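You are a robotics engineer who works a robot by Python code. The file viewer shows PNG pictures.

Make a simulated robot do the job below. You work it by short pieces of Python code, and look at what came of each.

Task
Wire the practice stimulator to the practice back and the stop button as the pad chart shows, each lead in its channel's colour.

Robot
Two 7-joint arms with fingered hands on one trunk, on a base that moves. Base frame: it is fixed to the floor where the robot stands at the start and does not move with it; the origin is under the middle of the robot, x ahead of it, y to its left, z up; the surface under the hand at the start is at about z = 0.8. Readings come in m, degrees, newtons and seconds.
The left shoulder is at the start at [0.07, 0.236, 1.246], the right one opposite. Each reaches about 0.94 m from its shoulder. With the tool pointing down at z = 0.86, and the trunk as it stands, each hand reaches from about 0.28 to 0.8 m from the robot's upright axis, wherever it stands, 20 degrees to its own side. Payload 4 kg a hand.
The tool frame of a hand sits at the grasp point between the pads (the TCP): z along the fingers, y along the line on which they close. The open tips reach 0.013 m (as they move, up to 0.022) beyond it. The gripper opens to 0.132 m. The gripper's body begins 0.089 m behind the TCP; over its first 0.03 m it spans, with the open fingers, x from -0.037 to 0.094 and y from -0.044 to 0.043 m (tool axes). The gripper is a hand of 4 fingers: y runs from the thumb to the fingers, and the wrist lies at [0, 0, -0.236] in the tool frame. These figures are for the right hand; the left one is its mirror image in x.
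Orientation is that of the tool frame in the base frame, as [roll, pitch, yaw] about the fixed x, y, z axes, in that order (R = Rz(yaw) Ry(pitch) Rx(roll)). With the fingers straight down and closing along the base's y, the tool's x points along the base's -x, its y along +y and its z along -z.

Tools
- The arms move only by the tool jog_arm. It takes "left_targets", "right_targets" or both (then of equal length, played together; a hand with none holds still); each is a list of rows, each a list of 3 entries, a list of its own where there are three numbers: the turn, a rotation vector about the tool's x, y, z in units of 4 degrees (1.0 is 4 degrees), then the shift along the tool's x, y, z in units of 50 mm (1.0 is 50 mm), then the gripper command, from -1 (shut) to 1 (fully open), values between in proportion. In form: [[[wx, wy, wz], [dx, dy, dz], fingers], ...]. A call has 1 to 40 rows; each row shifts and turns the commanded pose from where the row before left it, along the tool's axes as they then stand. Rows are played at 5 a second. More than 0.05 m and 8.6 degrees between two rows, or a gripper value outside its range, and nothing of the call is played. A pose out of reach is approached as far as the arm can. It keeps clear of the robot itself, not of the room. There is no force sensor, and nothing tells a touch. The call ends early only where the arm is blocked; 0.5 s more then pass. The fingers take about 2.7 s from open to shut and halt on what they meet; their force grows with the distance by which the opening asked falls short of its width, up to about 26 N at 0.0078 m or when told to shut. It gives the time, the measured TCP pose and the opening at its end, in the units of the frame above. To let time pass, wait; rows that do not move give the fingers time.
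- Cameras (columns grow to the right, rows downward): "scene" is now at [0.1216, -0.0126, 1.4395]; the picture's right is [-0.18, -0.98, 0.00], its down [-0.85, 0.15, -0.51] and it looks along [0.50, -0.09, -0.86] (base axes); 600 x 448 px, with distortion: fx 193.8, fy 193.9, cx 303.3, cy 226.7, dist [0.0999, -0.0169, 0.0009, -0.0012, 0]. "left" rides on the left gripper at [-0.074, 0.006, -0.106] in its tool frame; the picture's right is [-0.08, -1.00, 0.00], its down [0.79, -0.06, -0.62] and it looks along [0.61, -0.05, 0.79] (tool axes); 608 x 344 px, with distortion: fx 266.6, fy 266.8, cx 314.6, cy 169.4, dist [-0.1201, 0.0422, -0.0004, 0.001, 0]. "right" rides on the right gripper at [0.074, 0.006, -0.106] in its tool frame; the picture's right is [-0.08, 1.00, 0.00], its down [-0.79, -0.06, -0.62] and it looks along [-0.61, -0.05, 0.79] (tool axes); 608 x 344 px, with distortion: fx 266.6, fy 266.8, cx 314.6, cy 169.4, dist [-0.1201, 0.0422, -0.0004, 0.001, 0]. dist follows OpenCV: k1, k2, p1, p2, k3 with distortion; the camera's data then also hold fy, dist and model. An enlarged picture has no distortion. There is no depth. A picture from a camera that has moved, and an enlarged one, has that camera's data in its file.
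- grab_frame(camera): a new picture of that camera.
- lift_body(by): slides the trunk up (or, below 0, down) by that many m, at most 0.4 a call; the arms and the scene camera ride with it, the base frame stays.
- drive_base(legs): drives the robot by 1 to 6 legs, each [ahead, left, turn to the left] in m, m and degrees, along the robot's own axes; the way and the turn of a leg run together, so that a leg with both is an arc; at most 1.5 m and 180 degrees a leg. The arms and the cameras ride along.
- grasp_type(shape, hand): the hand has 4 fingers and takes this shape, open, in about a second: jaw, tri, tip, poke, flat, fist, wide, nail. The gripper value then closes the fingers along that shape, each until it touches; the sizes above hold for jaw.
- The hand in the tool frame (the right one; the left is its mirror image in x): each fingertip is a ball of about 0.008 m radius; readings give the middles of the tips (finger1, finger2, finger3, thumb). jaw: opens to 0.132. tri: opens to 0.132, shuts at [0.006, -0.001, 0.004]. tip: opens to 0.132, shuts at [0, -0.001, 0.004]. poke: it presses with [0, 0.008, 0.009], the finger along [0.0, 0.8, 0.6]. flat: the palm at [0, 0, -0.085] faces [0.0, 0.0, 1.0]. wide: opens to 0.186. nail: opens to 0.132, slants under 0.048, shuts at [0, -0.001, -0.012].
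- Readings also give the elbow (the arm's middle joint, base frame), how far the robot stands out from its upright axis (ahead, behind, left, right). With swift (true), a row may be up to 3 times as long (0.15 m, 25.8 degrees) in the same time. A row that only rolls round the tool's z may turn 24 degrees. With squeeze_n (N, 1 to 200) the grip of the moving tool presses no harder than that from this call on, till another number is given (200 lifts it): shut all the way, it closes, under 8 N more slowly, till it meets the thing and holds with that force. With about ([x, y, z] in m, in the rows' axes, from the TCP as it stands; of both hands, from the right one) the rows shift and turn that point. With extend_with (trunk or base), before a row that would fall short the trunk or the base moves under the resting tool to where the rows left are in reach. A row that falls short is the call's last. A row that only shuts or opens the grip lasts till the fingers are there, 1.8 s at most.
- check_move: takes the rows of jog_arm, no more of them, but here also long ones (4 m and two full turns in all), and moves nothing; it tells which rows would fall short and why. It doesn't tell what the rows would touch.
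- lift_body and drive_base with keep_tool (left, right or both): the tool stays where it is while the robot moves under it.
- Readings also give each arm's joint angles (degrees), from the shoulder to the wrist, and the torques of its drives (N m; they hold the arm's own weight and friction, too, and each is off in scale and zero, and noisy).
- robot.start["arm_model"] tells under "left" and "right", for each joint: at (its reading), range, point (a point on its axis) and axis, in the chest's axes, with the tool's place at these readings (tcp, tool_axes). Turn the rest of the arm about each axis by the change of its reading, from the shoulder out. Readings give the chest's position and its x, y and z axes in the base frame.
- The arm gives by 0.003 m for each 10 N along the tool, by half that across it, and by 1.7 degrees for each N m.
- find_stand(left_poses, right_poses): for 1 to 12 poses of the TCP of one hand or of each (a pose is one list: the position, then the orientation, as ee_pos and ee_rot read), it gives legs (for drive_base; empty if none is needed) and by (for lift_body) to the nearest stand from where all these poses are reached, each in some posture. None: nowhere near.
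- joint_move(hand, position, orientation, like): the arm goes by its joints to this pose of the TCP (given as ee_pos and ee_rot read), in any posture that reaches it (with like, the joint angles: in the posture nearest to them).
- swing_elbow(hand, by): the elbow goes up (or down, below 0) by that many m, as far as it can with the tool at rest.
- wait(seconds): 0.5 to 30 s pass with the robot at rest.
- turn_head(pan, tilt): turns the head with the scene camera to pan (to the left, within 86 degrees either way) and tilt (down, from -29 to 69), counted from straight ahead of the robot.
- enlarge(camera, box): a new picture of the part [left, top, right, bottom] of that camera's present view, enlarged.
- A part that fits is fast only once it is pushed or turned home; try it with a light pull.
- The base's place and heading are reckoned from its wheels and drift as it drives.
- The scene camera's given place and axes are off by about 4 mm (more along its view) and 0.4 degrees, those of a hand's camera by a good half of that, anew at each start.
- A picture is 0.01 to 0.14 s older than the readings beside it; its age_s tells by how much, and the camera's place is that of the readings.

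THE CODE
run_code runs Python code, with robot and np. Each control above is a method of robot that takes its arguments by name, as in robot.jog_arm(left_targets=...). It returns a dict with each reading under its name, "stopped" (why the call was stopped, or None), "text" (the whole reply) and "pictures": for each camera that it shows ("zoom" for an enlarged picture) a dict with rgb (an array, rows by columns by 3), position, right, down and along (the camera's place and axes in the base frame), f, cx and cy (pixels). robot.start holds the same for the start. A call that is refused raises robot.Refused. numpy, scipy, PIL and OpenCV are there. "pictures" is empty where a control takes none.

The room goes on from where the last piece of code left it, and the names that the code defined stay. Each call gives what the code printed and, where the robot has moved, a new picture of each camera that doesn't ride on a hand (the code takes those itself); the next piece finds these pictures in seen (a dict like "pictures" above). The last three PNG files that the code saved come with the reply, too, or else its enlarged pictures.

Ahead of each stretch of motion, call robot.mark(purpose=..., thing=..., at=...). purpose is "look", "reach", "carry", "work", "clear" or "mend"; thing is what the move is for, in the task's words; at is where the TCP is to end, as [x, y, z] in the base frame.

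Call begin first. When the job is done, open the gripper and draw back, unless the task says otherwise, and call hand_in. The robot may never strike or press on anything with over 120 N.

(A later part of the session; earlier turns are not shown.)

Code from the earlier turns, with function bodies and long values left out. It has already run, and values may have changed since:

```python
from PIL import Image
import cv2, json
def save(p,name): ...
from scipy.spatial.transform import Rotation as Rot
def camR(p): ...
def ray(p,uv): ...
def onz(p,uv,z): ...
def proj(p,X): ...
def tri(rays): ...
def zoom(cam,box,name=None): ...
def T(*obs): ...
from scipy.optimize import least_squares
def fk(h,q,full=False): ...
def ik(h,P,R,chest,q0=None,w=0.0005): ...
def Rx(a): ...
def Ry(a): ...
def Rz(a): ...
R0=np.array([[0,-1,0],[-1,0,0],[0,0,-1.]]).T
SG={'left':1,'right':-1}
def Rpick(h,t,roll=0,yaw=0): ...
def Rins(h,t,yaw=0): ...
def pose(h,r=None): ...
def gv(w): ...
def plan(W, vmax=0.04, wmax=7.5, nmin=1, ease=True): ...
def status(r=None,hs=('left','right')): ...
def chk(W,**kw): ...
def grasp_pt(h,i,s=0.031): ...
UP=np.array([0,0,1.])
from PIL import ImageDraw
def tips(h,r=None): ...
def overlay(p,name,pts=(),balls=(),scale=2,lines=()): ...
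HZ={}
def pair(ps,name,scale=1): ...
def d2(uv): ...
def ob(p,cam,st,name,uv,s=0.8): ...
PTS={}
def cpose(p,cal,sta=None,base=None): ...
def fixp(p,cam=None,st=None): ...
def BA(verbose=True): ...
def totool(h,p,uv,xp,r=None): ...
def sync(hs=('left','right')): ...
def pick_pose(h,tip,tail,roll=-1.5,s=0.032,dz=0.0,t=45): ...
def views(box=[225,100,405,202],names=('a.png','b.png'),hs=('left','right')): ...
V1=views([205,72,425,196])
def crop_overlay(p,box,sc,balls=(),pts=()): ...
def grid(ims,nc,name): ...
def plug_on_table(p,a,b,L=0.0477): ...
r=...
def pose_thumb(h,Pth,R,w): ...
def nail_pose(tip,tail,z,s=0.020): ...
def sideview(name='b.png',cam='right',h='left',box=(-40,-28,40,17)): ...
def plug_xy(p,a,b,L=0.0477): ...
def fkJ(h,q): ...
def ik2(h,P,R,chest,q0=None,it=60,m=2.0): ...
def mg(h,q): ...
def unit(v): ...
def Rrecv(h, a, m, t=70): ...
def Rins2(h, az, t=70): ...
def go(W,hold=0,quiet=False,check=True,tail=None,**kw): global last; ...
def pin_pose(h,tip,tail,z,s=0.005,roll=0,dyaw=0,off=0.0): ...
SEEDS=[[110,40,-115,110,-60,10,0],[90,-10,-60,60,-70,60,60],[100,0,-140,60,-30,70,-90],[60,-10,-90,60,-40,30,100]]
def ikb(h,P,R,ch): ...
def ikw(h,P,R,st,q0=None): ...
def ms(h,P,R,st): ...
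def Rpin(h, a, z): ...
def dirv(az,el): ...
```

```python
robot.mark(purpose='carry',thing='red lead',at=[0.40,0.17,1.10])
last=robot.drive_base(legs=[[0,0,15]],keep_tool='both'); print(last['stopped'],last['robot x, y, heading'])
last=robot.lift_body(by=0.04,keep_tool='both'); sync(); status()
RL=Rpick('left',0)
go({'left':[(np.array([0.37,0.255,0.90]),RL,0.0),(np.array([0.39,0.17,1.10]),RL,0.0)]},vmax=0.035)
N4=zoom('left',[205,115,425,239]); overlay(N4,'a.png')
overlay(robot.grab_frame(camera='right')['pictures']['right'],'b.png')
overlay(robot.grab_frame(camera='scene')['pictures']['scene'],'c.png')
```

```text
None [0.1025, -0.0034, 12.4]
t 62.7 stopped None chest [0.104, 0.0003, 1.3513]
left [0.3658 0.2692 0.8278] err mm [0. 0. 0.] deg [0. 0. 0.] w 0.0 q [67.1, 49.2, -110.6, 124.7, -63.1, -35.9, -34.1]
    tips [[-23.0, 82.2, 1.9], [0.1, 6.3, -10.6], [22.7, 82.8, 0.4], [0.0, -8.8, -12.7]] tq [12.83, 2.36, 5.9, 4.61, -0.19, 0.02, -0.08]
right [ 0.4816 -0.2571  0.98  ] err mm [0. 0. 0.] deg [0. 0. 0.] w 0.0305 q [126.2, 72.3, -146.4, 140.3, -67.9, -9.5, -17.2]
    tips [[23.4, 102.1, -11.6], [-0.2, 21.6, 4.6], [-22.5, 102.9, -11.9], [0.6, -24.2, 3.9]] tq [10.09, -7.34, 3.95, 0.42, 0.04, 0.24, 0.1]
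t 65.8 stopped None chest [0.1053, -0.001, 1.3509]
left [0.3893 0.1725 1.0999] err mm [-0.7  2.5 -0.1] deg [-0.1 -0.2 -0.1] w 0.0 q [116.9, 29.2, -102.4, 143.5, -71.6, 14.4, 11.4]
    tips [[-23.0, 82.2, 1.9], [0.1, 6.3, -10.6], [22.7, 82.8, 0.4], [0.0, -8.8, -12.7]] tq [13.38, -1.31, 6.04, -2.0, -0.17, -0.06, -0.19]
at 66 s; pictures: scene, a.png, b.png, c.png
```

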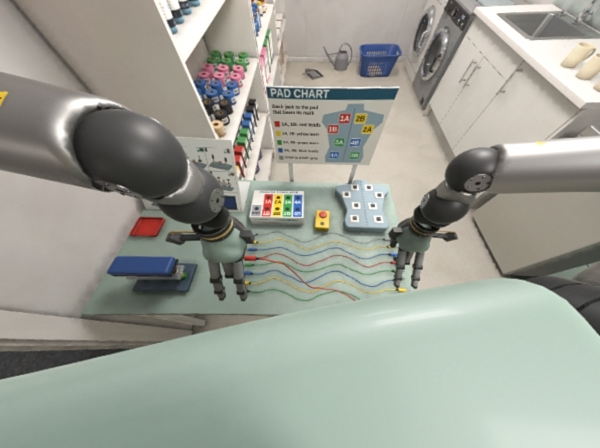

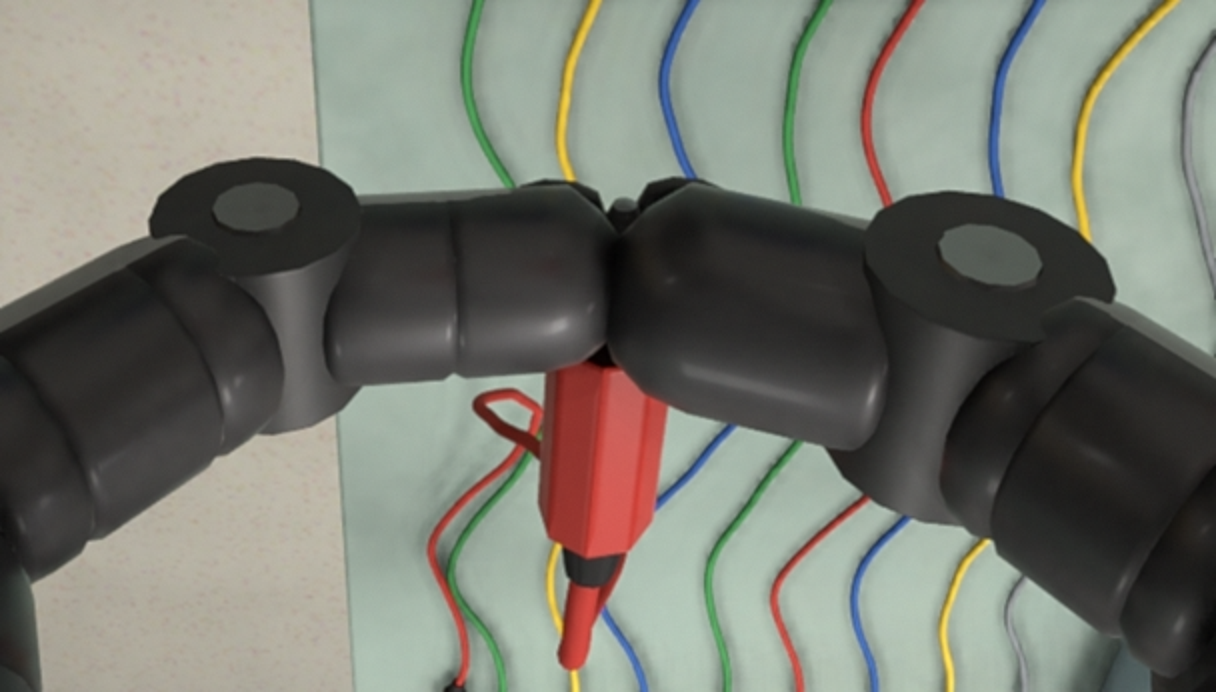

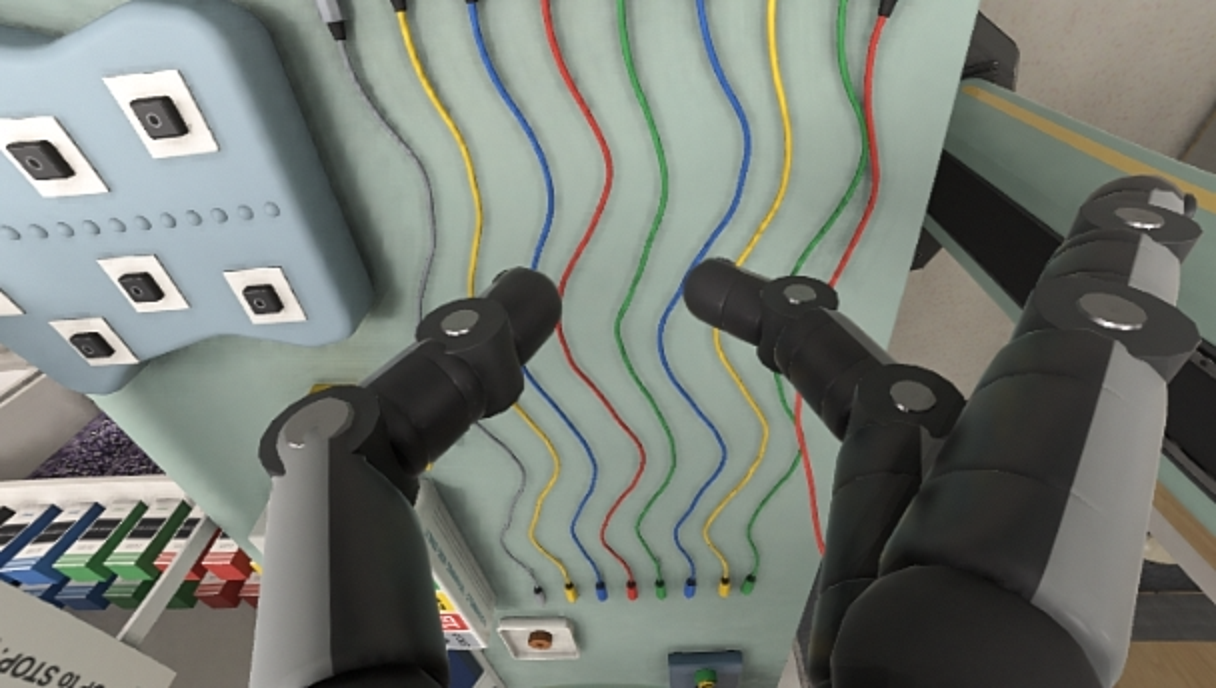

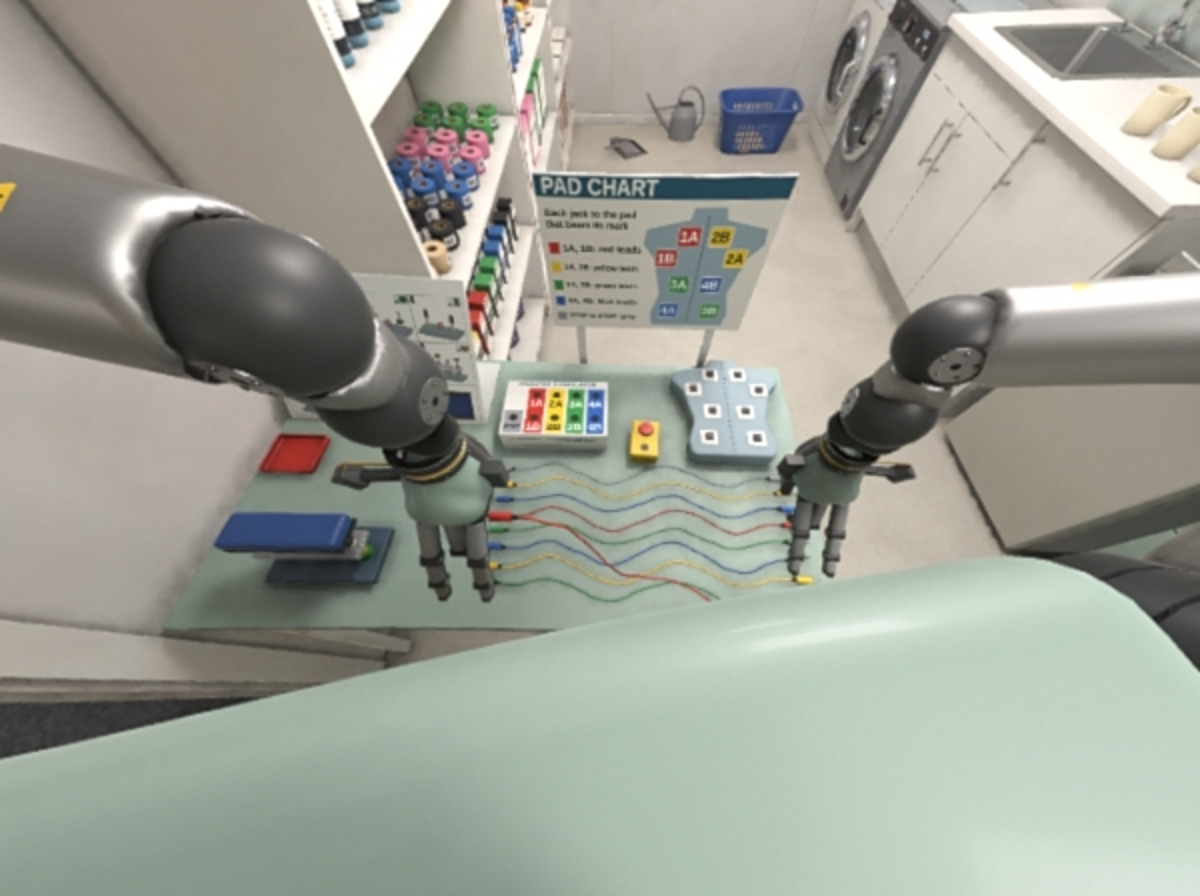

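```python
print(last['chest axes'])
sync()
robot.mark(purpose='carry',thing='red lead',at=[0.48,0.07,1.31])
go({'left':[(np.array([0.44,0.13,1.2]),RL,0.0),(np.array([0.48,0.07,1.31]),RL,0.0)]},vmax=0.035)
overlay(robot.grab_frame(camera='left')['pictures']['left'],'a.png')
overlay(robot.grab_frame(camera='right')['pictures']['right'],'b.png')
overlay(zoom('scene',[240,180,440,330]),'c.png')
```

```text
[[0.9759, 0.2184, -0.0024], [-0.2184, 0.9759, 0.0012], [0.0026, -0.0006, 1.0]]
t 68.1 stopped None chest [0.106, -0.0004, 1.3507]
left [0.4817 0.0675 1.3112] err mm [ 1.7 -2.5  1.2] deg [-0.1  0.5 -0.2] w 0.0 q [145.0, 11.0, -102.3, 107.1, -70.6, 51.3, -3.5]
    tips [[-23.0, 82.2, 1.9], [0.1, 6.3, -10.6], [22.7, 82.8, 0.4], [0.0, -8.8, -12.7]] tq [12.02, 3.9, 5.8, -5.78, 0.01, -0.07, -0.07]
at 69 s; pictures: scene, a.png, b.png, c.png
```

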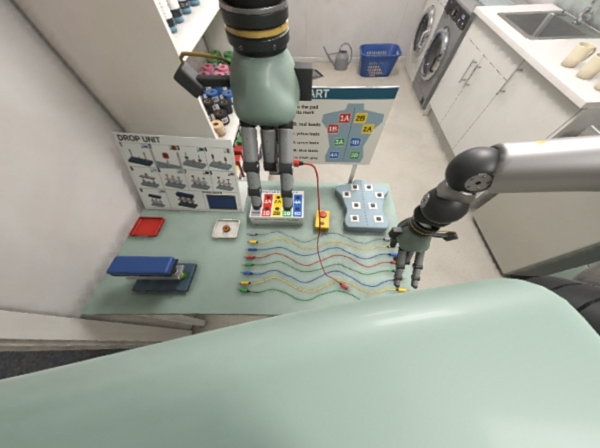

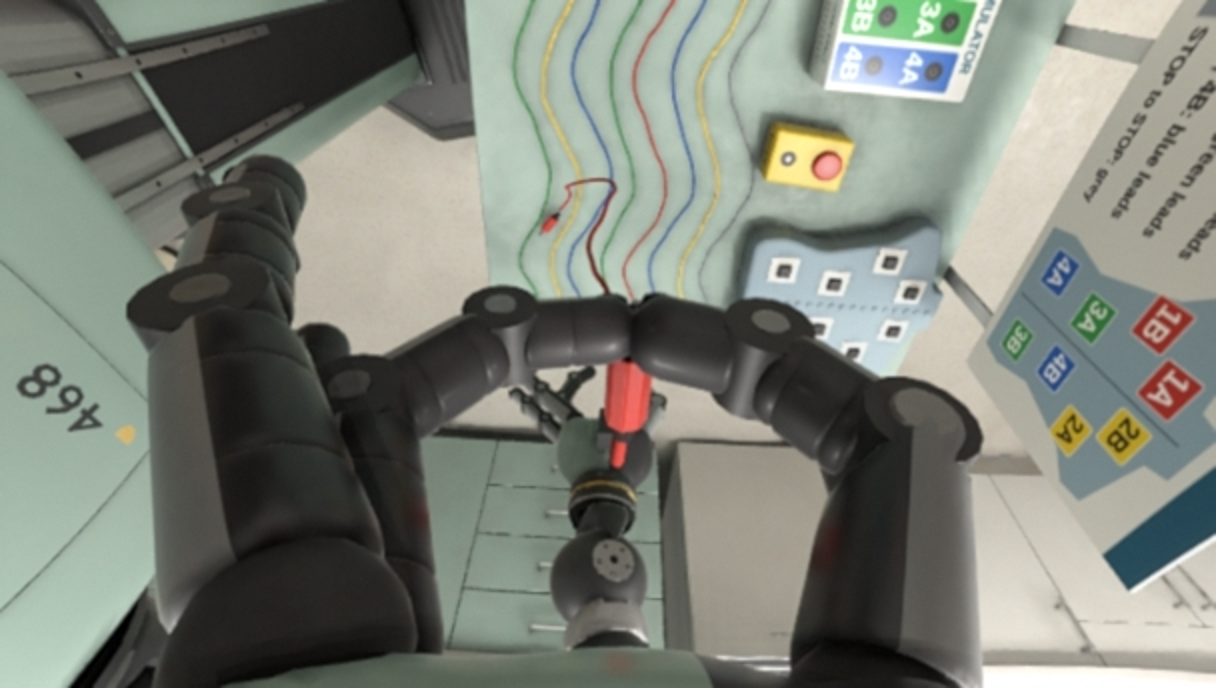

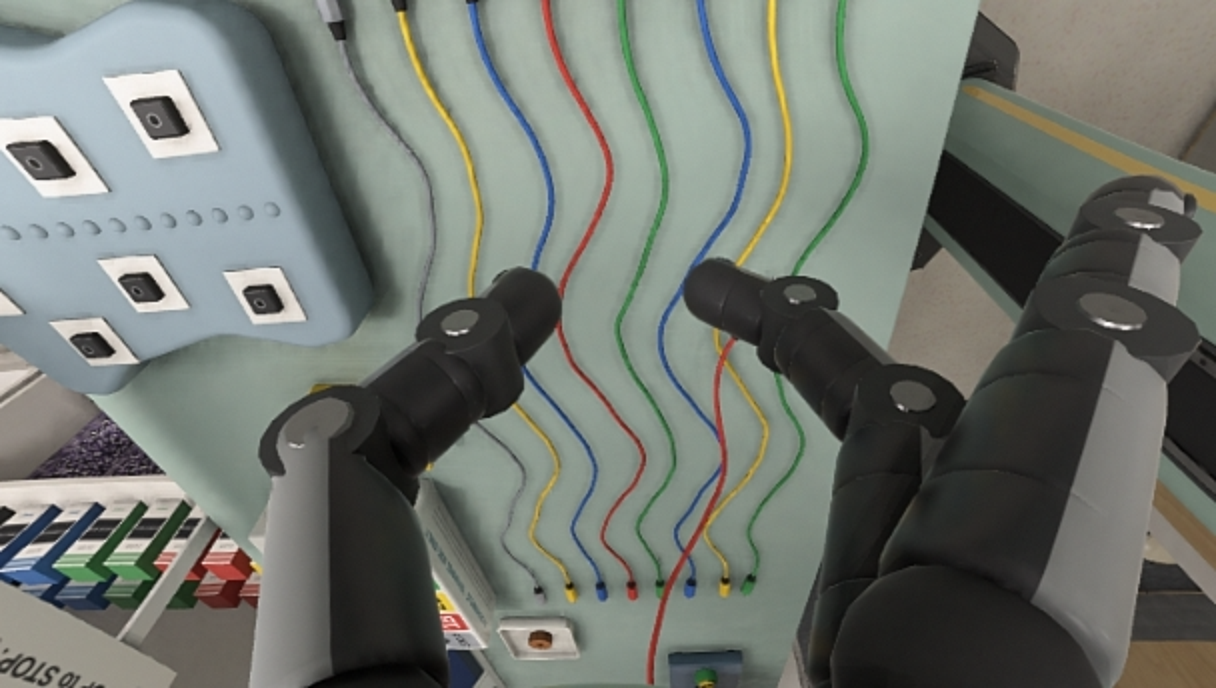

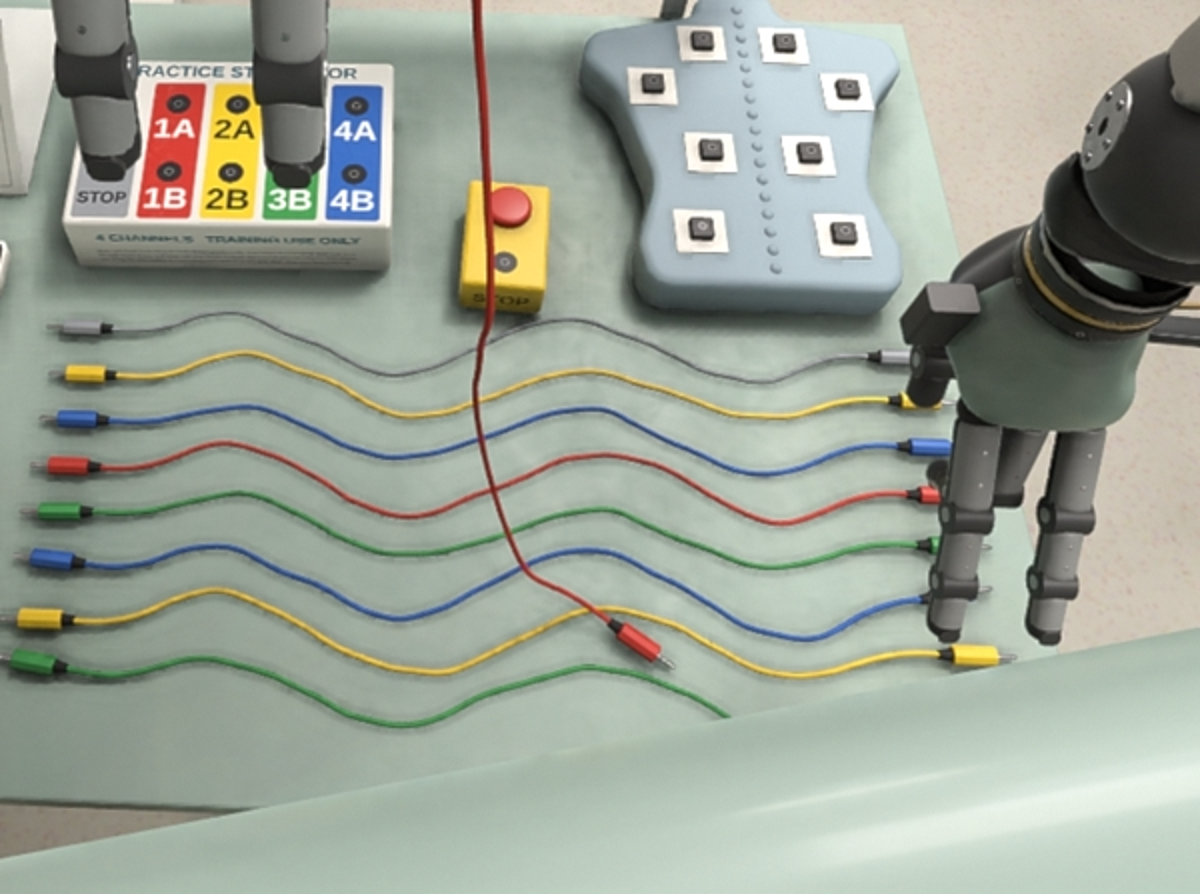

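```python
sync()
robot.mark(purpose='carry',thing='red lead',at=[0.49,0.06,1.37])
go({'left':[(np.array([0.49,0.06,1.37]),RL,0.0)]},vmax=0.02)
overlay(zoom('left',[235,50,355,150]),'a.png')
overlay(zoom('right',[250,120,450,344]),'b.png')
SZ=zoom('scene',[285,235,385,310]); overlay(SZ,'c.png')
```

```text
t 71.0 stopped None chest [0.1054, -0.001, 1.351]
left [0.4876 0.0615 1.3688] err mm [-2.4  1.5 -1.2] deg [-0.1 -0.1  0.4] w 0.0 q [154.1, 7.0, -107.7, 98.5, -70.2, 61.3, -9.9]
    tips [[-23.0, 82.2, 1.9], [0.1, 6.3, -10.6], [22.7, 82.8, 0.4], [0.0, -8.8, -12.7]] tq [11.96, 4.83, 3.98, -6.22, -0.15, 0.07, -0.13]
at 71 s; pictures: scene, a.png, b.png, c.png
```

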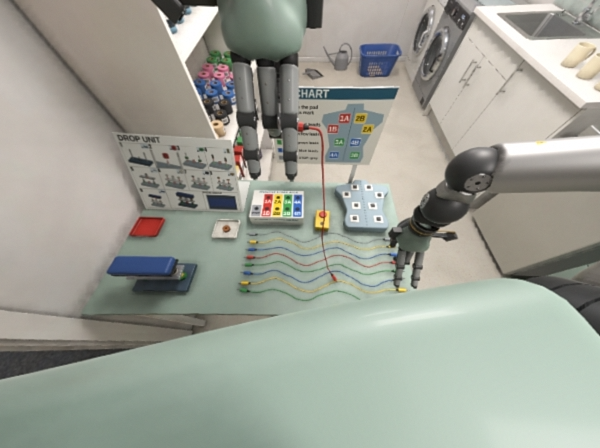

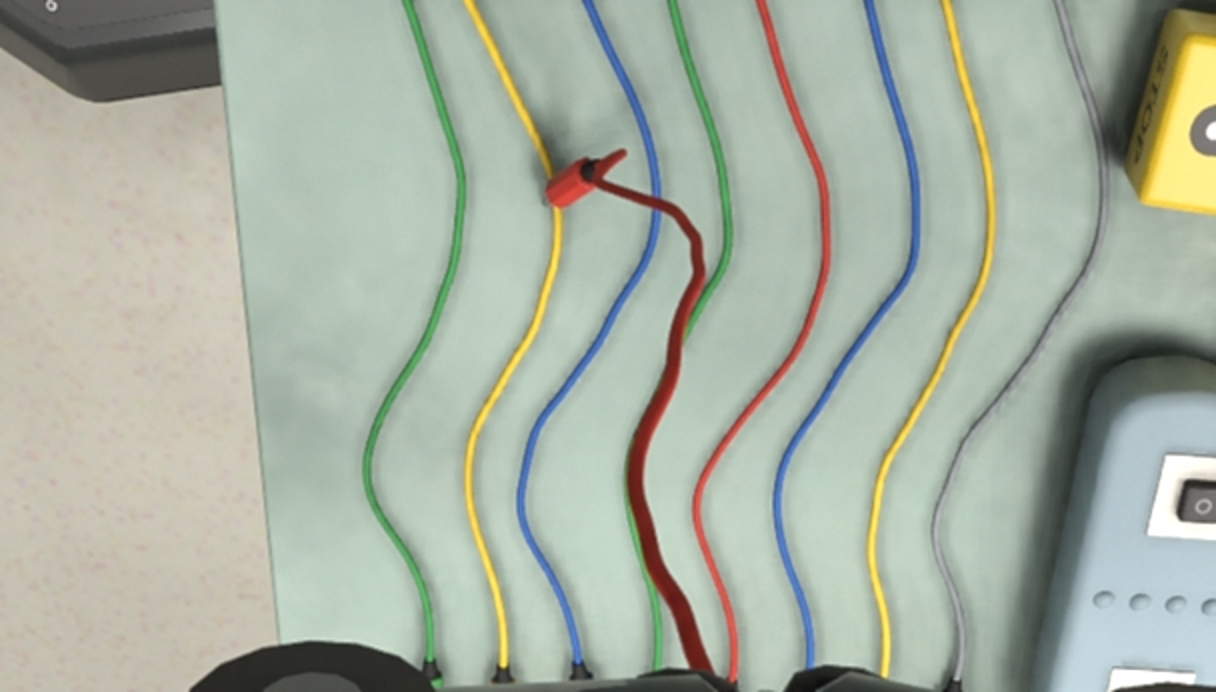

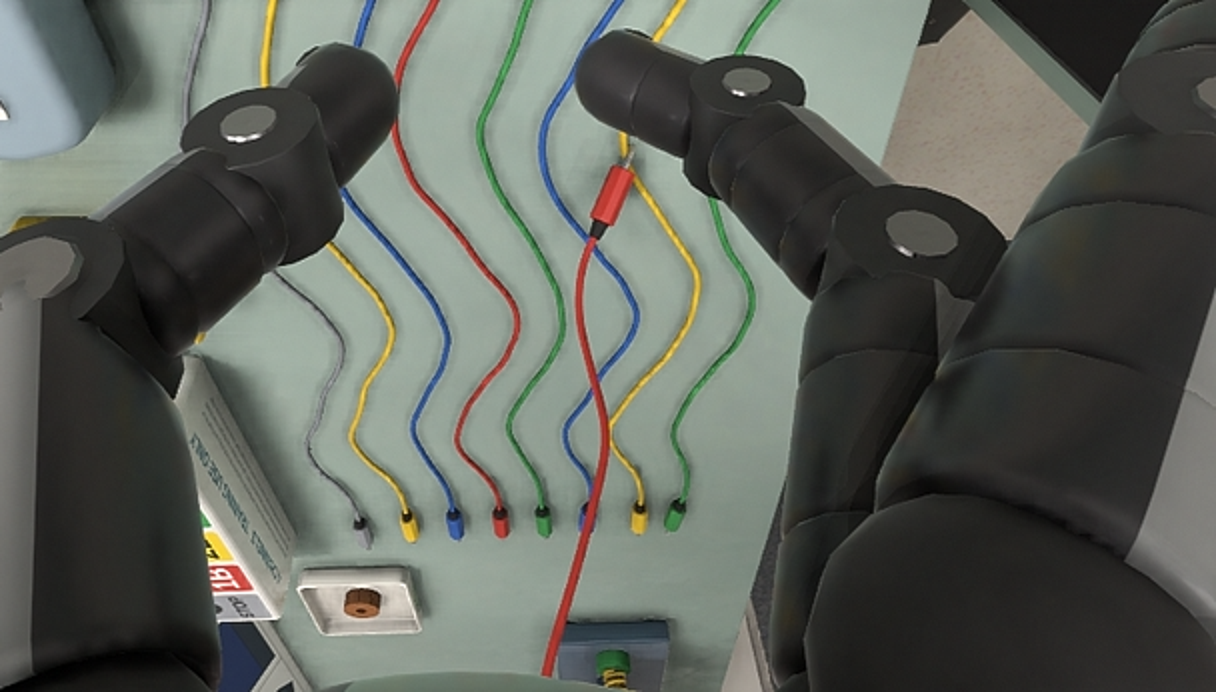

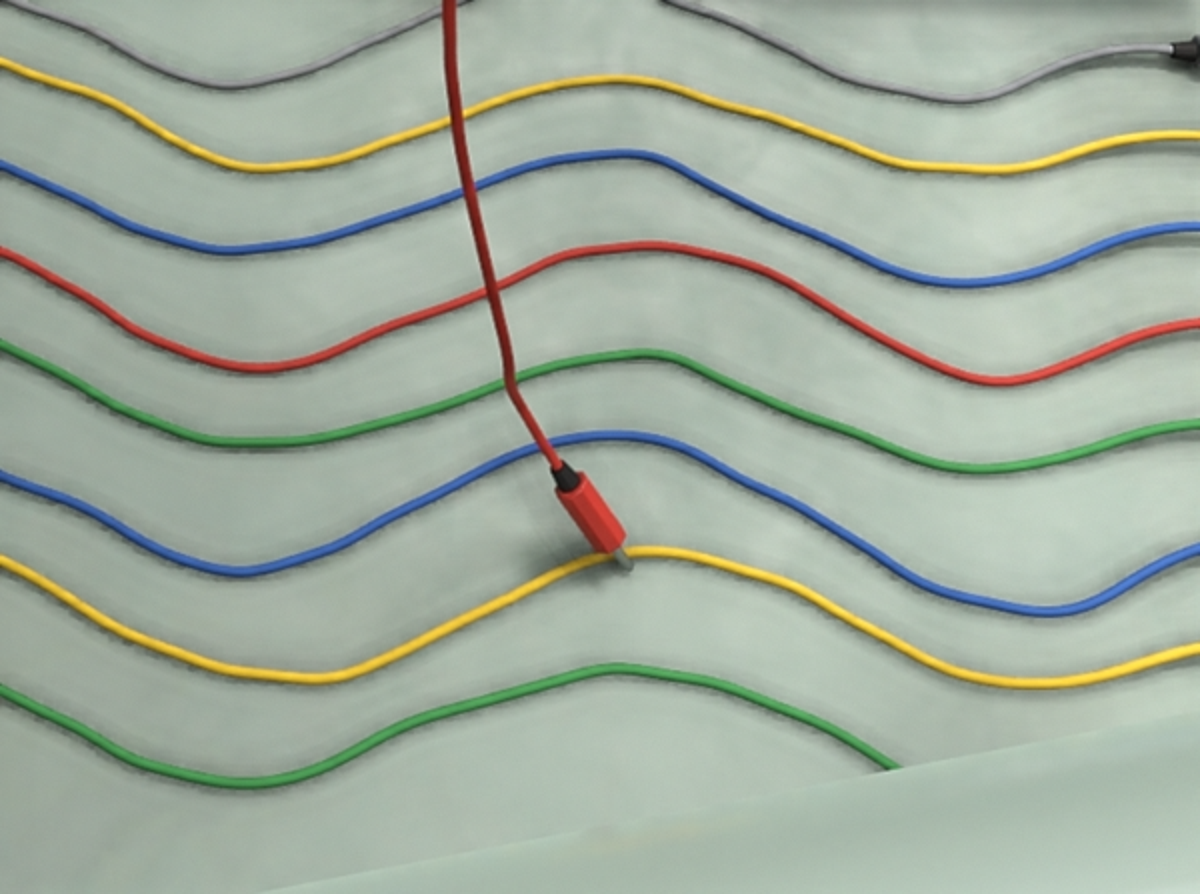

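```python
def zoom_at(cam,X,w=100,h=None):
    p=robot.grab_frame(camera=cam)['pictures'][cam]; u,v=proj(fixp(p,cam),X); H,Wd=p['rgb'].shape[:2]; h=h or w*H/Wd
    u=np.clip(u,w/2,Wd-w/2); v=np.clip(v,h/2,H-h/2)
    return zoom(cam,[u-w/2,v-h/2,u+w/2,v+h/2])
X=onz(fixp(SZ),d2((631,569)),0.801); print(X)
RZ=zoom_at('right',X+UP*0.02,100); overlay(RZ,'a.png')
SZ=zoom_at('scene',X+UP*0.02,100); 
def crop(p,X,half=110,sc=4,pts=(),balls=()):
    u,v=proj(fixp(p),X).round().astype(int); box=(u-half,v-half,u+half,v+half); return crop_overlay(fixp(p),box,sc,balls,pts),box
im,box=crop(SZ,X+UP*0.02,60,8); im.save('b.png'); print(box)
```

```text
[ 0.4275 -0.1066  0.801 ]
(np.int64(242), np.int64(166), np.int64(362), np.int64(286))
at 71 s; pictures: a.png, b.png
```

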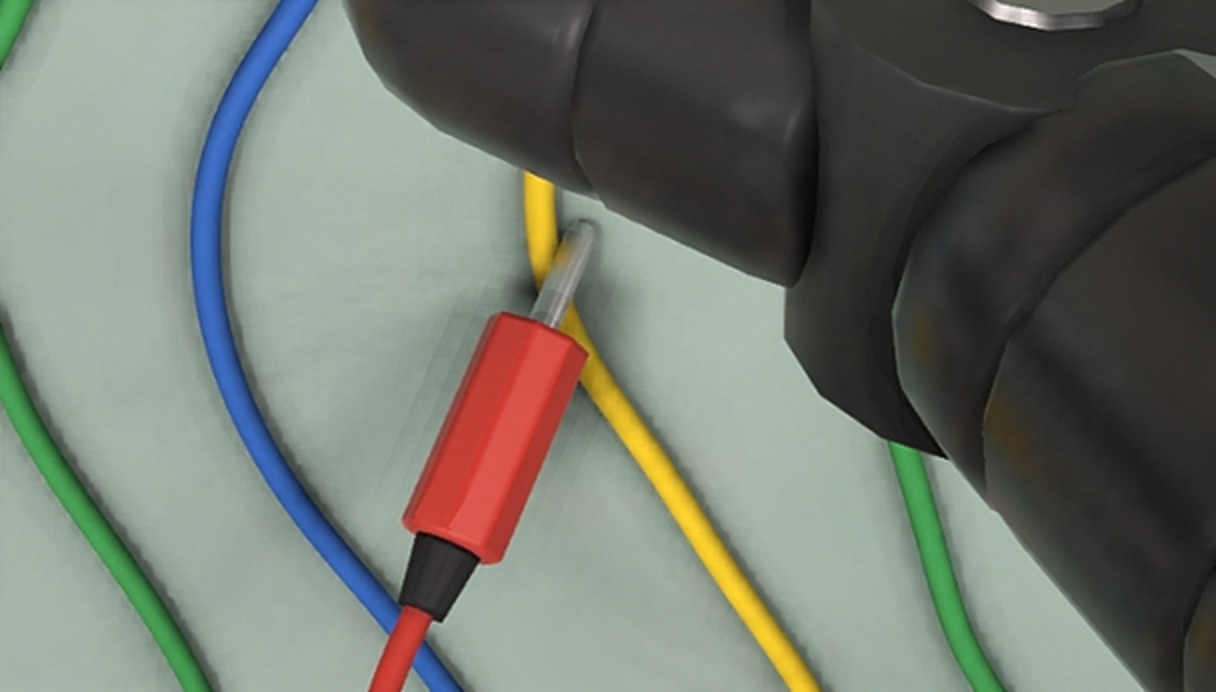

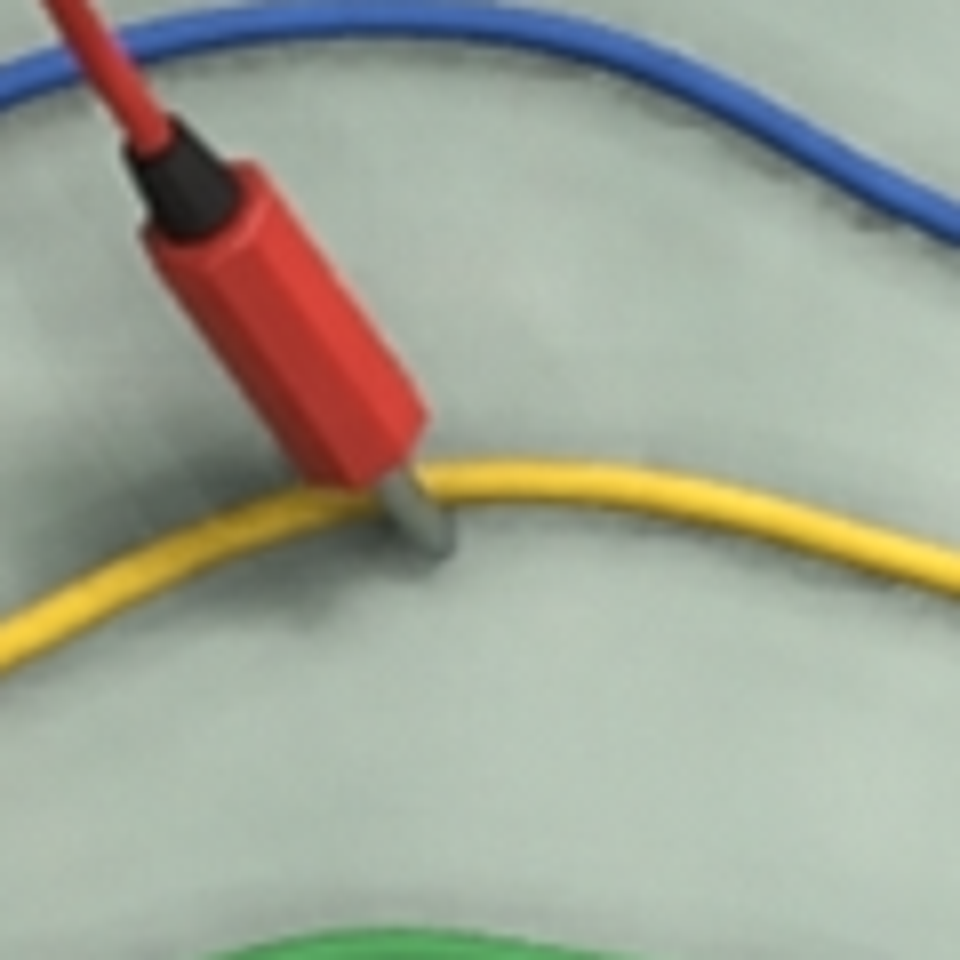

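```python
def dc(uv,box,sc): return (np.array(uv,float)+0.5)/sc-0.5+np.array(box[:2],float)
tip,e1=T((fixp(RZ),d2((583,220))),(fixp(SZ),dc((443,555),box,8))); tl,e2=T((fixp(RZ),d2((420,612))),(fixp(SZ),dc((152,138),box,8)))
print(tip,e1,tl,e2,np.linalg.norm(tip-tl)); a=unit(tip-tl); print(a,np.degrees(np.arcsin(-a[2])),np.degrees(np.arctan2(a[1],a[0])))
# cable above
CS=zoom('scene',[285,180,385,300]); CR=zoom('right',[290,170,420,344])
grid([Image.fromarray(CS['rgb']),Image.fromarray(CR['rgb'])],2,'a.png')
```

```text
[ 0.4272 -0.1066  0.7996] [0.5 0.5] [ 0.4487 -0.0802  0.8339] [0.7 0.7] 0.04833756135101408
[-0.4445 -0.5463 -0.7099] 45.22693139891553 -129.13199625994034
at 71 s; pictures: a.png
```

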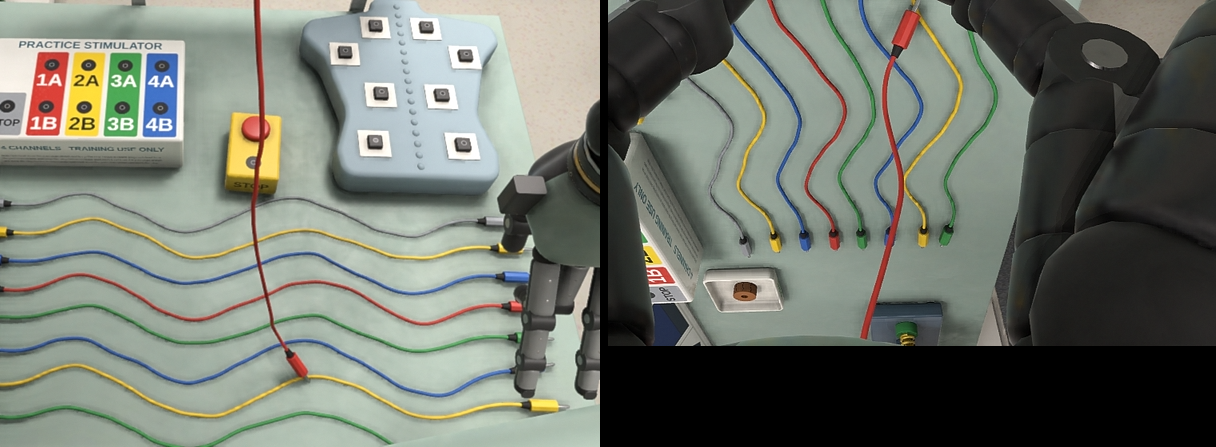

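```python
sync()
W={'left':[(np.array([0.49,0.055,1.412]),RL,0.0)],'right':[(np.array([0.485,-0.13,0.90]),Rins2('right',10,60),0.03)]}
robot.mark(purpose='reach',thing='red lead',at=W['right'][0][0].tolist())
go(W,vmax=0.025,wmax=5)
ims=[]
for k in range(2):
    p=robot.grab_frame(camera='right')['pictures']['right']; ims.append(Image.fromarray(p['rgb']))
grid(ims,2,'a.png')
SZ=zoom('scene',[275,225,375,300]); overlay(SZ,'c.png')
```

```text
t 74.0 stopped None chest [0.1054, -0.0012, 1.351]
left [0.491  0.0531 1.4121] err mm [ 1.  -1.9  0.1] deg [ 0.   0.  -0.2] w 0.0 q [160.0, 2.2, -112.5, 90.2, -72.8, 69.7, -18.4]
    tips [[-23.0, 82.2, 1.9], [0.1, 6.3, -10.6], [23.8, 81.3, 1.7], [0.0, -8.8, -12.7]] tq [10.7, 6.42, 2.99, -6.46, -0.14, 0.0, -0.09]
right [ 0.4837 -0.1295  0.8984] err mm [-1.3  0.5 -1.6] deg [-0.2  0.1  0. ] w 0.0305 q [79.7, 77.1, -123.0, 131.7, -27.8, -15.3, -32.2]
    tips [[23.4, 102.1, -11.6], [-0.2, 21.6, 4.6], [-22.5, 102.9, -11.9], [0.6, -24.2, 3.9]] tq [8.64, 0.73, 3.68, 2.82, 0.95, 0.44, 0.19]
at 74 s; pictures: scene, a.png, c.png
```

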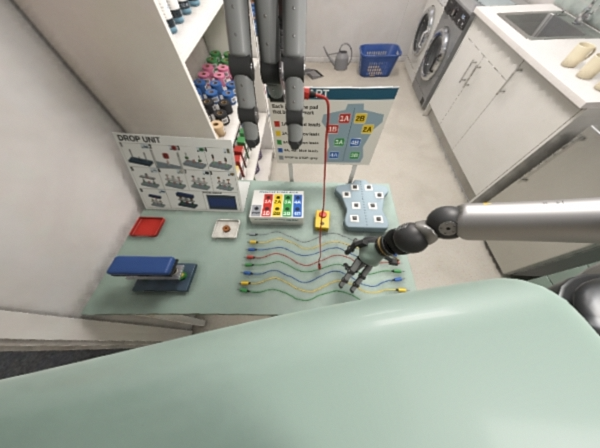

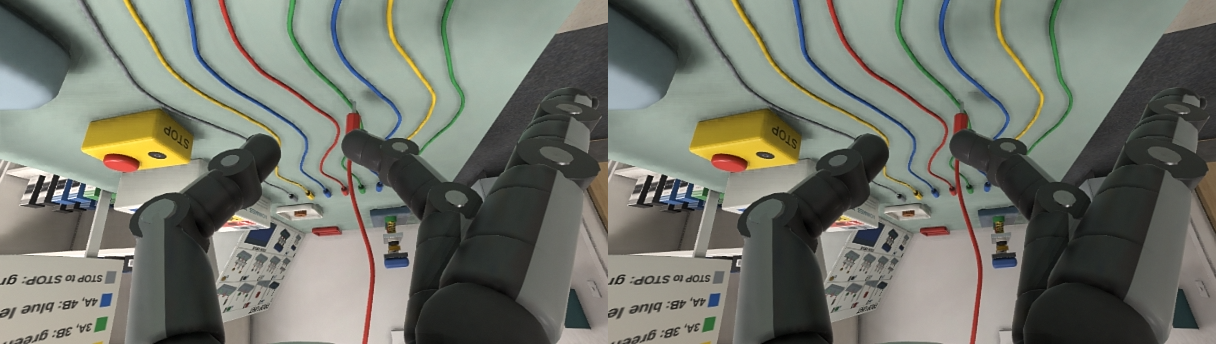

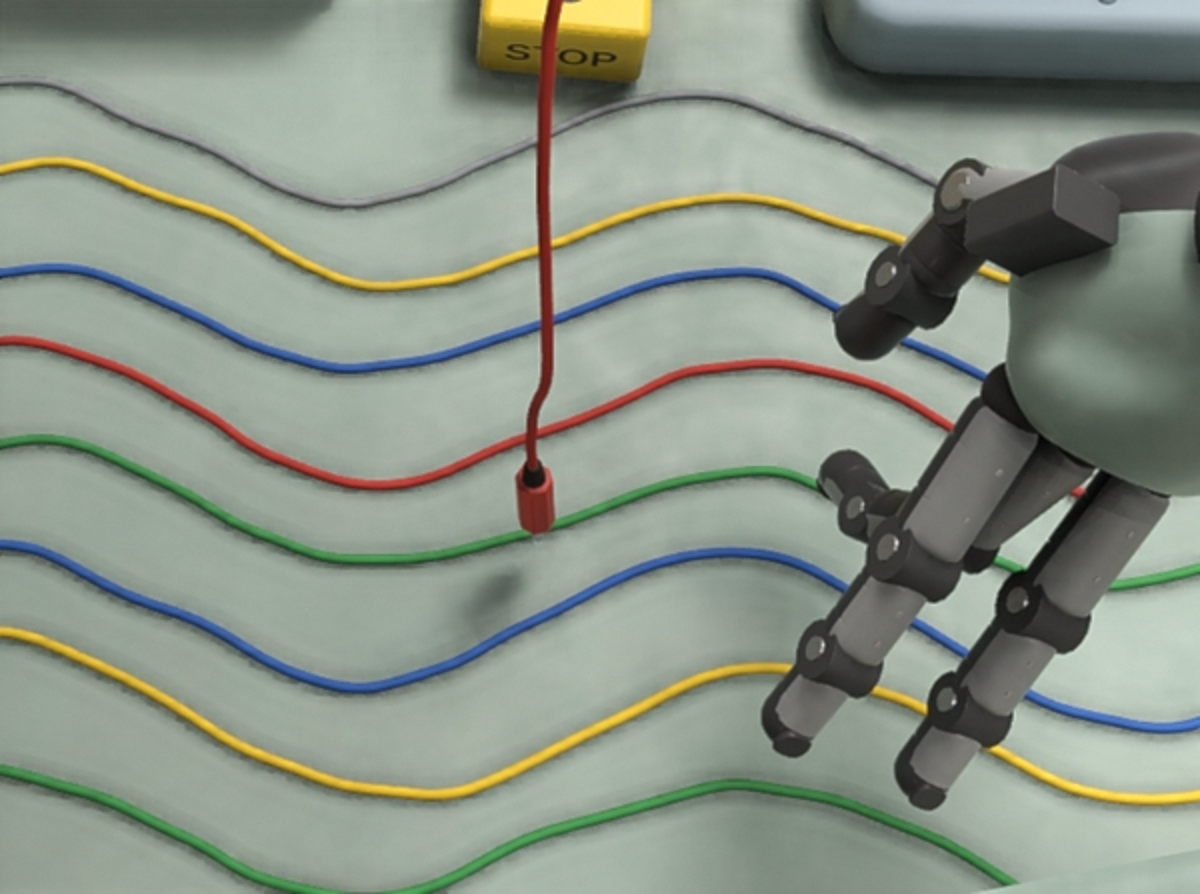

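```python
from scipy.ndimage import map_coordinates, gaussian_filter, gaussian_filter1d
from scipy.spatial import ConvexHull
DIM=dict(s1=0.0135,s2=0.0400,s3=0.0477,r=0.0056)
HUE={'red':2,'yellow':49,'green':132,'blue':218}
def masks(p,col):
    key='_m'+col
    if key in p: return p[key]
    rgb=gaussian_filter(p['rgb'].astype(np.float32),(0.6,0.6,0))/255; hsv=cv2.cvtColor(rgb,cv2.COLOR_RGB2HSV); H,S,V=hsv[...,0],hsv[...,1],hsv[...,2]
    if col=='grey':
        b=(rgb[...,2]>=rgb[...,1]*0.985)&(S<0.16)&(V>0.27)&(V<0.8)
    else:
        dh=np.abs((H-HUE[col]+180)%360-180); b=(dh<{'green':26}.get(col,20))&(S>{'green':0.40,'blue':0.45}.get(col,0.48))&(V>0.13)
    dark=(V<0.40)&(~b)&((S<0.22)|(V<0.16))&(rgb[...,1]<rgb[...,0]*1.07+0.01)
    p[key]=(rgb,b.astype(np.float32),dark.astype(np.float32)); return p[key]
def frame_of(a):
    a=unit(a); e1=np.cross(a,[1,0,0] if abs(a[0])<0.9 else [0,1,0]); e1=unit(e1); return np.stack([e1,np.cross(a,e1),a],1)
def verts(C,F,D=None):
    D=D or DIM; th=np.radians(22.5+45*np.arange(8)); ring=np.stack([np.cos(th),np.sin(th),0*th],1)*D['r']/np.cos(np.radians(22.5)); hl=(D['s2']-D['s1'])/2
    return C+np.vstack([ring+[0,0,hl],ring-[0,0,hl]])@F.T
def ends(C,F):
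    m=(DIM['s1']+DIM['s2'])/2; a=F[:,2]; return C+a*m,C-a*(DIM['s3']-m)
def pj(p,X):
    c=(np.atleast_2d(X)-p['position'])@p['_R']; return c[:,:2]/c[:,2:]*p['f']+[p['cx'],p['cy']]
def edge_obs(p,col,C,F,rng_mm,D=None):
    rgb,b,dark=masks(p,col); V=verts(C,F,D); uv=pj(p,V); hull=ConvexHull(uv).vertices; cen=uv.mean(0)
    ppm=p['f']/((C-p['position'])@p['_R'][:,2])/1000; rng=max(rng_mm*ppm,3.0); out=[]
    t=np.arange(-rng-4,rng+4.01,0.25); Hh,Ww=b.shape
    for i,j in zip(hull,np.roll(hull,-1)):
        e=uv[j]-uv[i]; L=np.linalg.norm(e)
        if L<2: continue
        n=np.array([e[1],-e[0]])/L
        if n@(uv[i]-cen)<0: n=-n
        k=max(1,int(L/max(1.5,0.6*ppm))); mgn=min(0.3,0.7*ppm/L)
        for w in mgn+(1-2*mgn)*(np.arange(k)+0.5)/k:
            q=uv[i]+w*e; pts=q+np.outer(t,n)
            if pts.min()<0 or pts[:,0].max()>Ww-1 or pts[:,1].max()>Hh-1: continue
            co=[pts[:,1],pts[:,0]]; pb=map_coordinates(b,co,order=1)>0.5
            idx=np.where(pb[:-1]&~pb[1:])[0]; idx=[m for m in idx if abs(t[m])<=rng and pb[m-8:m].all() and not pb[m+1:m+10].any()]
            if not idx: continue
            m=min(idx,key=lambda m:abs(t[m]))
            if map_coordinates(dark,[co[0][m+7:m+16],co[1][m+7:m+16]],order=1).mean()>0.4: continue
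            g=np.sqrt(sum(gaussian_filter1d(map_coordinates(rgb[...,c],co,order=1),2,order=1)**2 for c in range(3)))
            lo=max(m-6,0); gg=g[lo:m+8]**4; tt=(t[lo:m+8]*gg).sum()/gg.sum()
            out.append((i,j,w,n,q+tt*n))
    return out
def prep(p,cam=None):
    q=fixp(p,cam); q['_R']=camR(q); return q
def fit_plug(views,col,C,a,ranges=(5,3,1.5,0.8,0.6),extra=None,dims=False,rolls=(0,15,30),shift_sig=None):
    best=None
    for r0 in rolls:
        Cc=np.array(C,float); F=frame_of(a)@Rz(r0); D=dict(DIM); sh=np.zeros((len(views),2))
        for rg in ranges:
            vs=[dict(p,cx=p['cx']+s[0],cy=p['cy']+s[1]) for p,s in zip(views,sh)]
            for p,q in zip(views,vs): masks(p,col); q['_m'+col]=p['_m'+col]
            O=[edge_obs(p,col,Cc,F,rg,D) for p in vs]
            A=[[np.array([o[k] for o in ob_]) for k in range(5)] if ob_ else None for ob_ in O]
            def un(x): return Cc+x[:3],F@Rot.from_rotvec(x[3:6]*30).as_matrix(),(dict(D,r=D['r']+x[6],s2=D['s2']+x[7]) if dims else D)
            def res(x,split=False):
                c,f,d=un(x); V=verts(c,f,d); r=[]
                for k,(p,aa) in enumerate(zip(views,A)):
                    if aa is None: r.append(np.zeros(0)); continue
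                    i,j,w,n,q=aa; uv=pj(p,V)+sh[k]+x[8+2*k:10+2*k]*1000; r.append((((1-w)[:,None]*uv[i]+w[:,None]*uv[j]-q)*n).sum(1)/(0.5+rg*0.3))
                if split: return r
                r.append(x[:6]/0.01); r.append(x[6:8]/0.01)
                for k,p in enumerate(views):
                    sg=(shift_sig[k] if shift_sig else 0)*p['f']/np.linalg.norm(c-p['position'])+1e-3; r.append((sh[k]+x[8+2*k:10+2*k]*1000)/sg*3)
                if extra: r.append(np.ravel(extra(c,f))*3)
                return np.concatenate(r)
            s=least_squares(res,np.zeros(8+2*len(views)),loss='soft_l1',x_scale=0.001,max_nfev=25); rr=res(s.x,True); Cc,F,D=un(s.x); sh=sh+s.x[8:].reshape(-1,2)*1000
        inl=[int((np.abs(r)<1.2).sum()) for r in rr]; score=sum(np.exp(-r**2).sum() for r in rr)
        if best is None or score>best['score']: best=dict(C=Cc,F=F,D=D,score=score,inl=inl,n=[len(r) for r in rr],rms=[round(float(np.sqrt(np.mean(r**2))*0.68),2) if len(r) else None for r in rr],sh=sh)
    best['tip'],best['tail']=ends(best['C'],best['F']); best['a']=best['F'][:,2]; return best
def draw_plug(p,f,half_mm=32,size=440,pts=(),sh=(0,0),rings=(),center=None):
    Cn=f['C'] if center is None else center
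    ppm=p['f']/((Cn-p['position'])@p['_R'][:,2])/1000; c=pj(p,Cn)[0]+sh; hw=half_mm*ppm; sc=size/(2*hw)
    M=np.array([[sc,0,-(c[0]-hw)*sc],[0,sc,-(c[1]-hw)*sc]]); im=Image.fromarray(cv2.warpAffine(p['rgb'],M,(size,size),flags=cv2.INTER_CUBIC)); d=ImageDraw.Draw(im)
    S=lambda X:(pj(p,X)+sh)@M[:,:2].T+M[:,2]
    if f is not None:
        uv=S(verts(f['C'],f['F'],f.get('D'))); h=ConvexHull(uv).vertices; d.line([tuple(uv[i]) for i in list(h)+[h[0]]],fill=(0,255,255)); pts=[f['tip'],f['tail']]+list(pts)
    for X in pts:
        u,v=S(X)[0]; d.line([u-5,v,u+5,v],fill=(255,0,255)); d.line([u,v-5,u,v+5],fill=(255,0,255))
    for X in rings:
        th=np.linspace(0,2*np.pi,40); d.line([tuple(x) for x in S(X+0.0026*np.stack([np.cos(th),np.sin(th),0*th],1))],fill=(255,255,0))
    return im
ims=[]
for h in ('left','right'):
  for V,st in ((HZ,'hover1'),(V1,'pre1')):
    p=fixp(V[h],h,st); p['_R']=camR(p); A,B=PTS[h[0]+'t3'],PTS[h[0]+'e3']; a=unit(A-B); C=A-a*0.02675
    f=fit_plug([p],'blue',C,a,dims=True,extra=lambda c,F:[(c[2]-A[2])/0.00002,F[2,2]/0.0003],rolls=(0,),ranges=(1.5,0.8,0.6,0.6))
    L=f['D']['s2']-f['D']['s1']; print(h,st,'r',round(f['D']['r']*1000,2),'len',round(L*1000,2),'s1',round(((A-f['C'])@a-L/2)*1000,2),f['inl'],f['n'],f['rms']); ims.append(draw_plug(p,f,size=300))
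grid(ims,4,'a.png')
```

```text
left hover1 r 5.28 len 25.52 s1 13.82 [93] [99] [0.44]
left pre1 r 5.47 len 25.32 s1 13.95 [95] [96] [0.29]
right hover1 r 5.51 len 25.37 s1 13.89 [61] [63] [0.21]
right pre1 r 5.5 len 24.78 s1 14.04 [73] [73] [0.17]
at 74 s; pictures: a.png
```

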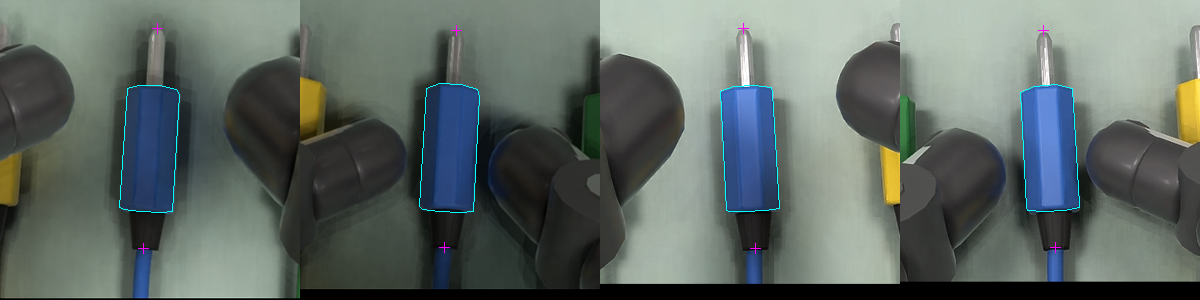

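```python
DIM.update(s1=0.0140,s2=0.0395,s3=0.0478,r=0.0055)
def blob(p,col,X):
    rgb,b,dark=masks(p,col); ppm=p['f']/((X-p['position'])@p['_R'][:,2])/1000; k=int(5.5*ppm)|1
    o=cv2.morphologyEx(b.astype(np.uint8),cv2.MORPH_OPEN,cv2.getStructuringElement(cv2.MORPH_ELLIPSE,(k,k)))
    n,lab,stt,cen=cv2.connectedComponentsWithStats(o); c=pj(p,X)[0]
    ok=[i for i in range(1,n) if stt[i,4]>30*ppm**2]
    if not ok: return None
    return cen[min(ok,key=lambda i:np.linalg.norm(cen[i]-c))]
def look_plug(cams,col,C,a,find=True,name='a.png',ws=None,**kw):
    vs=[prep(zoom_at(c,C,(ws or {}).get(c,100 if c=='scene' else max(100,0.085*267/np.linalg.norm(C-pose(c)[0]+pose(c)[1]@np.array([0.074*SG[c],-0.006,0.106])))))) for c in cams]
    if find:
        bs=[blob(p,col,C) for p in vs]; rs=[ray(p,b) for p,b in zip(vs,bs) if b is not None]
        if len(rs)>1: C=tri(rs)[0]
        elif rs: o,d=rs[0]; C=o+d*((C-o)@d)
    f=fit_plug(vs,col,C,a,shift_sig=[0]+[0.001]*(len(vs)-1),**kw); f['views']=vs
    print('C',f['C'],'a',f['a'].round(3),'tip',f['tip'],'inl',f['inl'],f['n'],'rms',f['rms'],'shift',f['sh'].round(1).tolist())
    if name: grid([draw_plug(p,f,sh=s) for p,s in zip(vs,f['sh'])],len(vs),name)
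    return f
C=onz(fixp(SZ),d2((535,505)),0.845); print(C)
f=look_plug(['right','scene'],'red',C,-UP)
```

```text
[ 0.4683 -0.0359  0.845 ]
C [ 0.4898 -0.0028  0.811 ] a [-0.307  0.228 -0.924] tip [0.4816 0.0033 0.7863] inl [38, 4] [53, 18] rms [0.97, 1.84] shift [[-0.0, 0.0], [-0.9, 1.8]]
at 78 s; pictures: a.png
```

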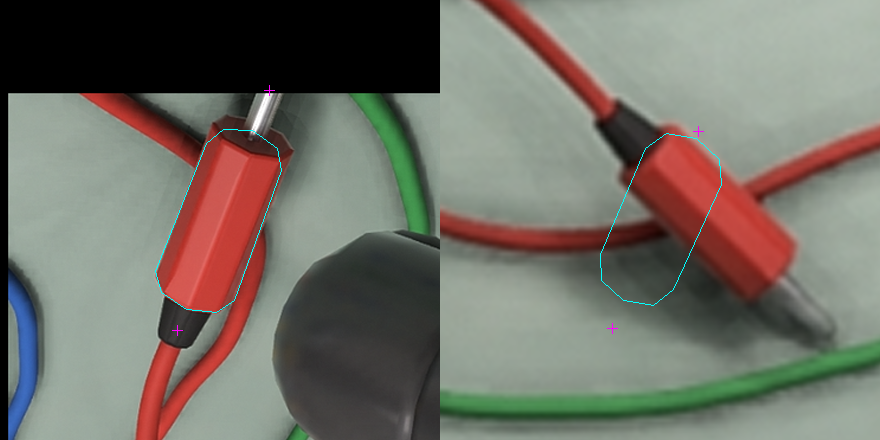

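```python
r=robot.grab_frame(camera='scene'); overlay(r['pictures']['scene'],'a.png'); status(r)
overlay(zoom('left',[205,115,425,239]),'b.png')
```

```text
Traceback (most recent call last):
  File "code61", line 1, in <module>
    r=robot.grab_frame(camera='scene'); overlay(r['pictures']['scene'],'a.png'); status(r)
                                                                                 ~~~~~~^^^
  File "code11", line 34, in status
    print('t',r['t'],'stopped',r['stopped'],'chest',r['chest position'])
              ~^^^^^
KeyError: 't'
at 78 s; pictures: a.png
```

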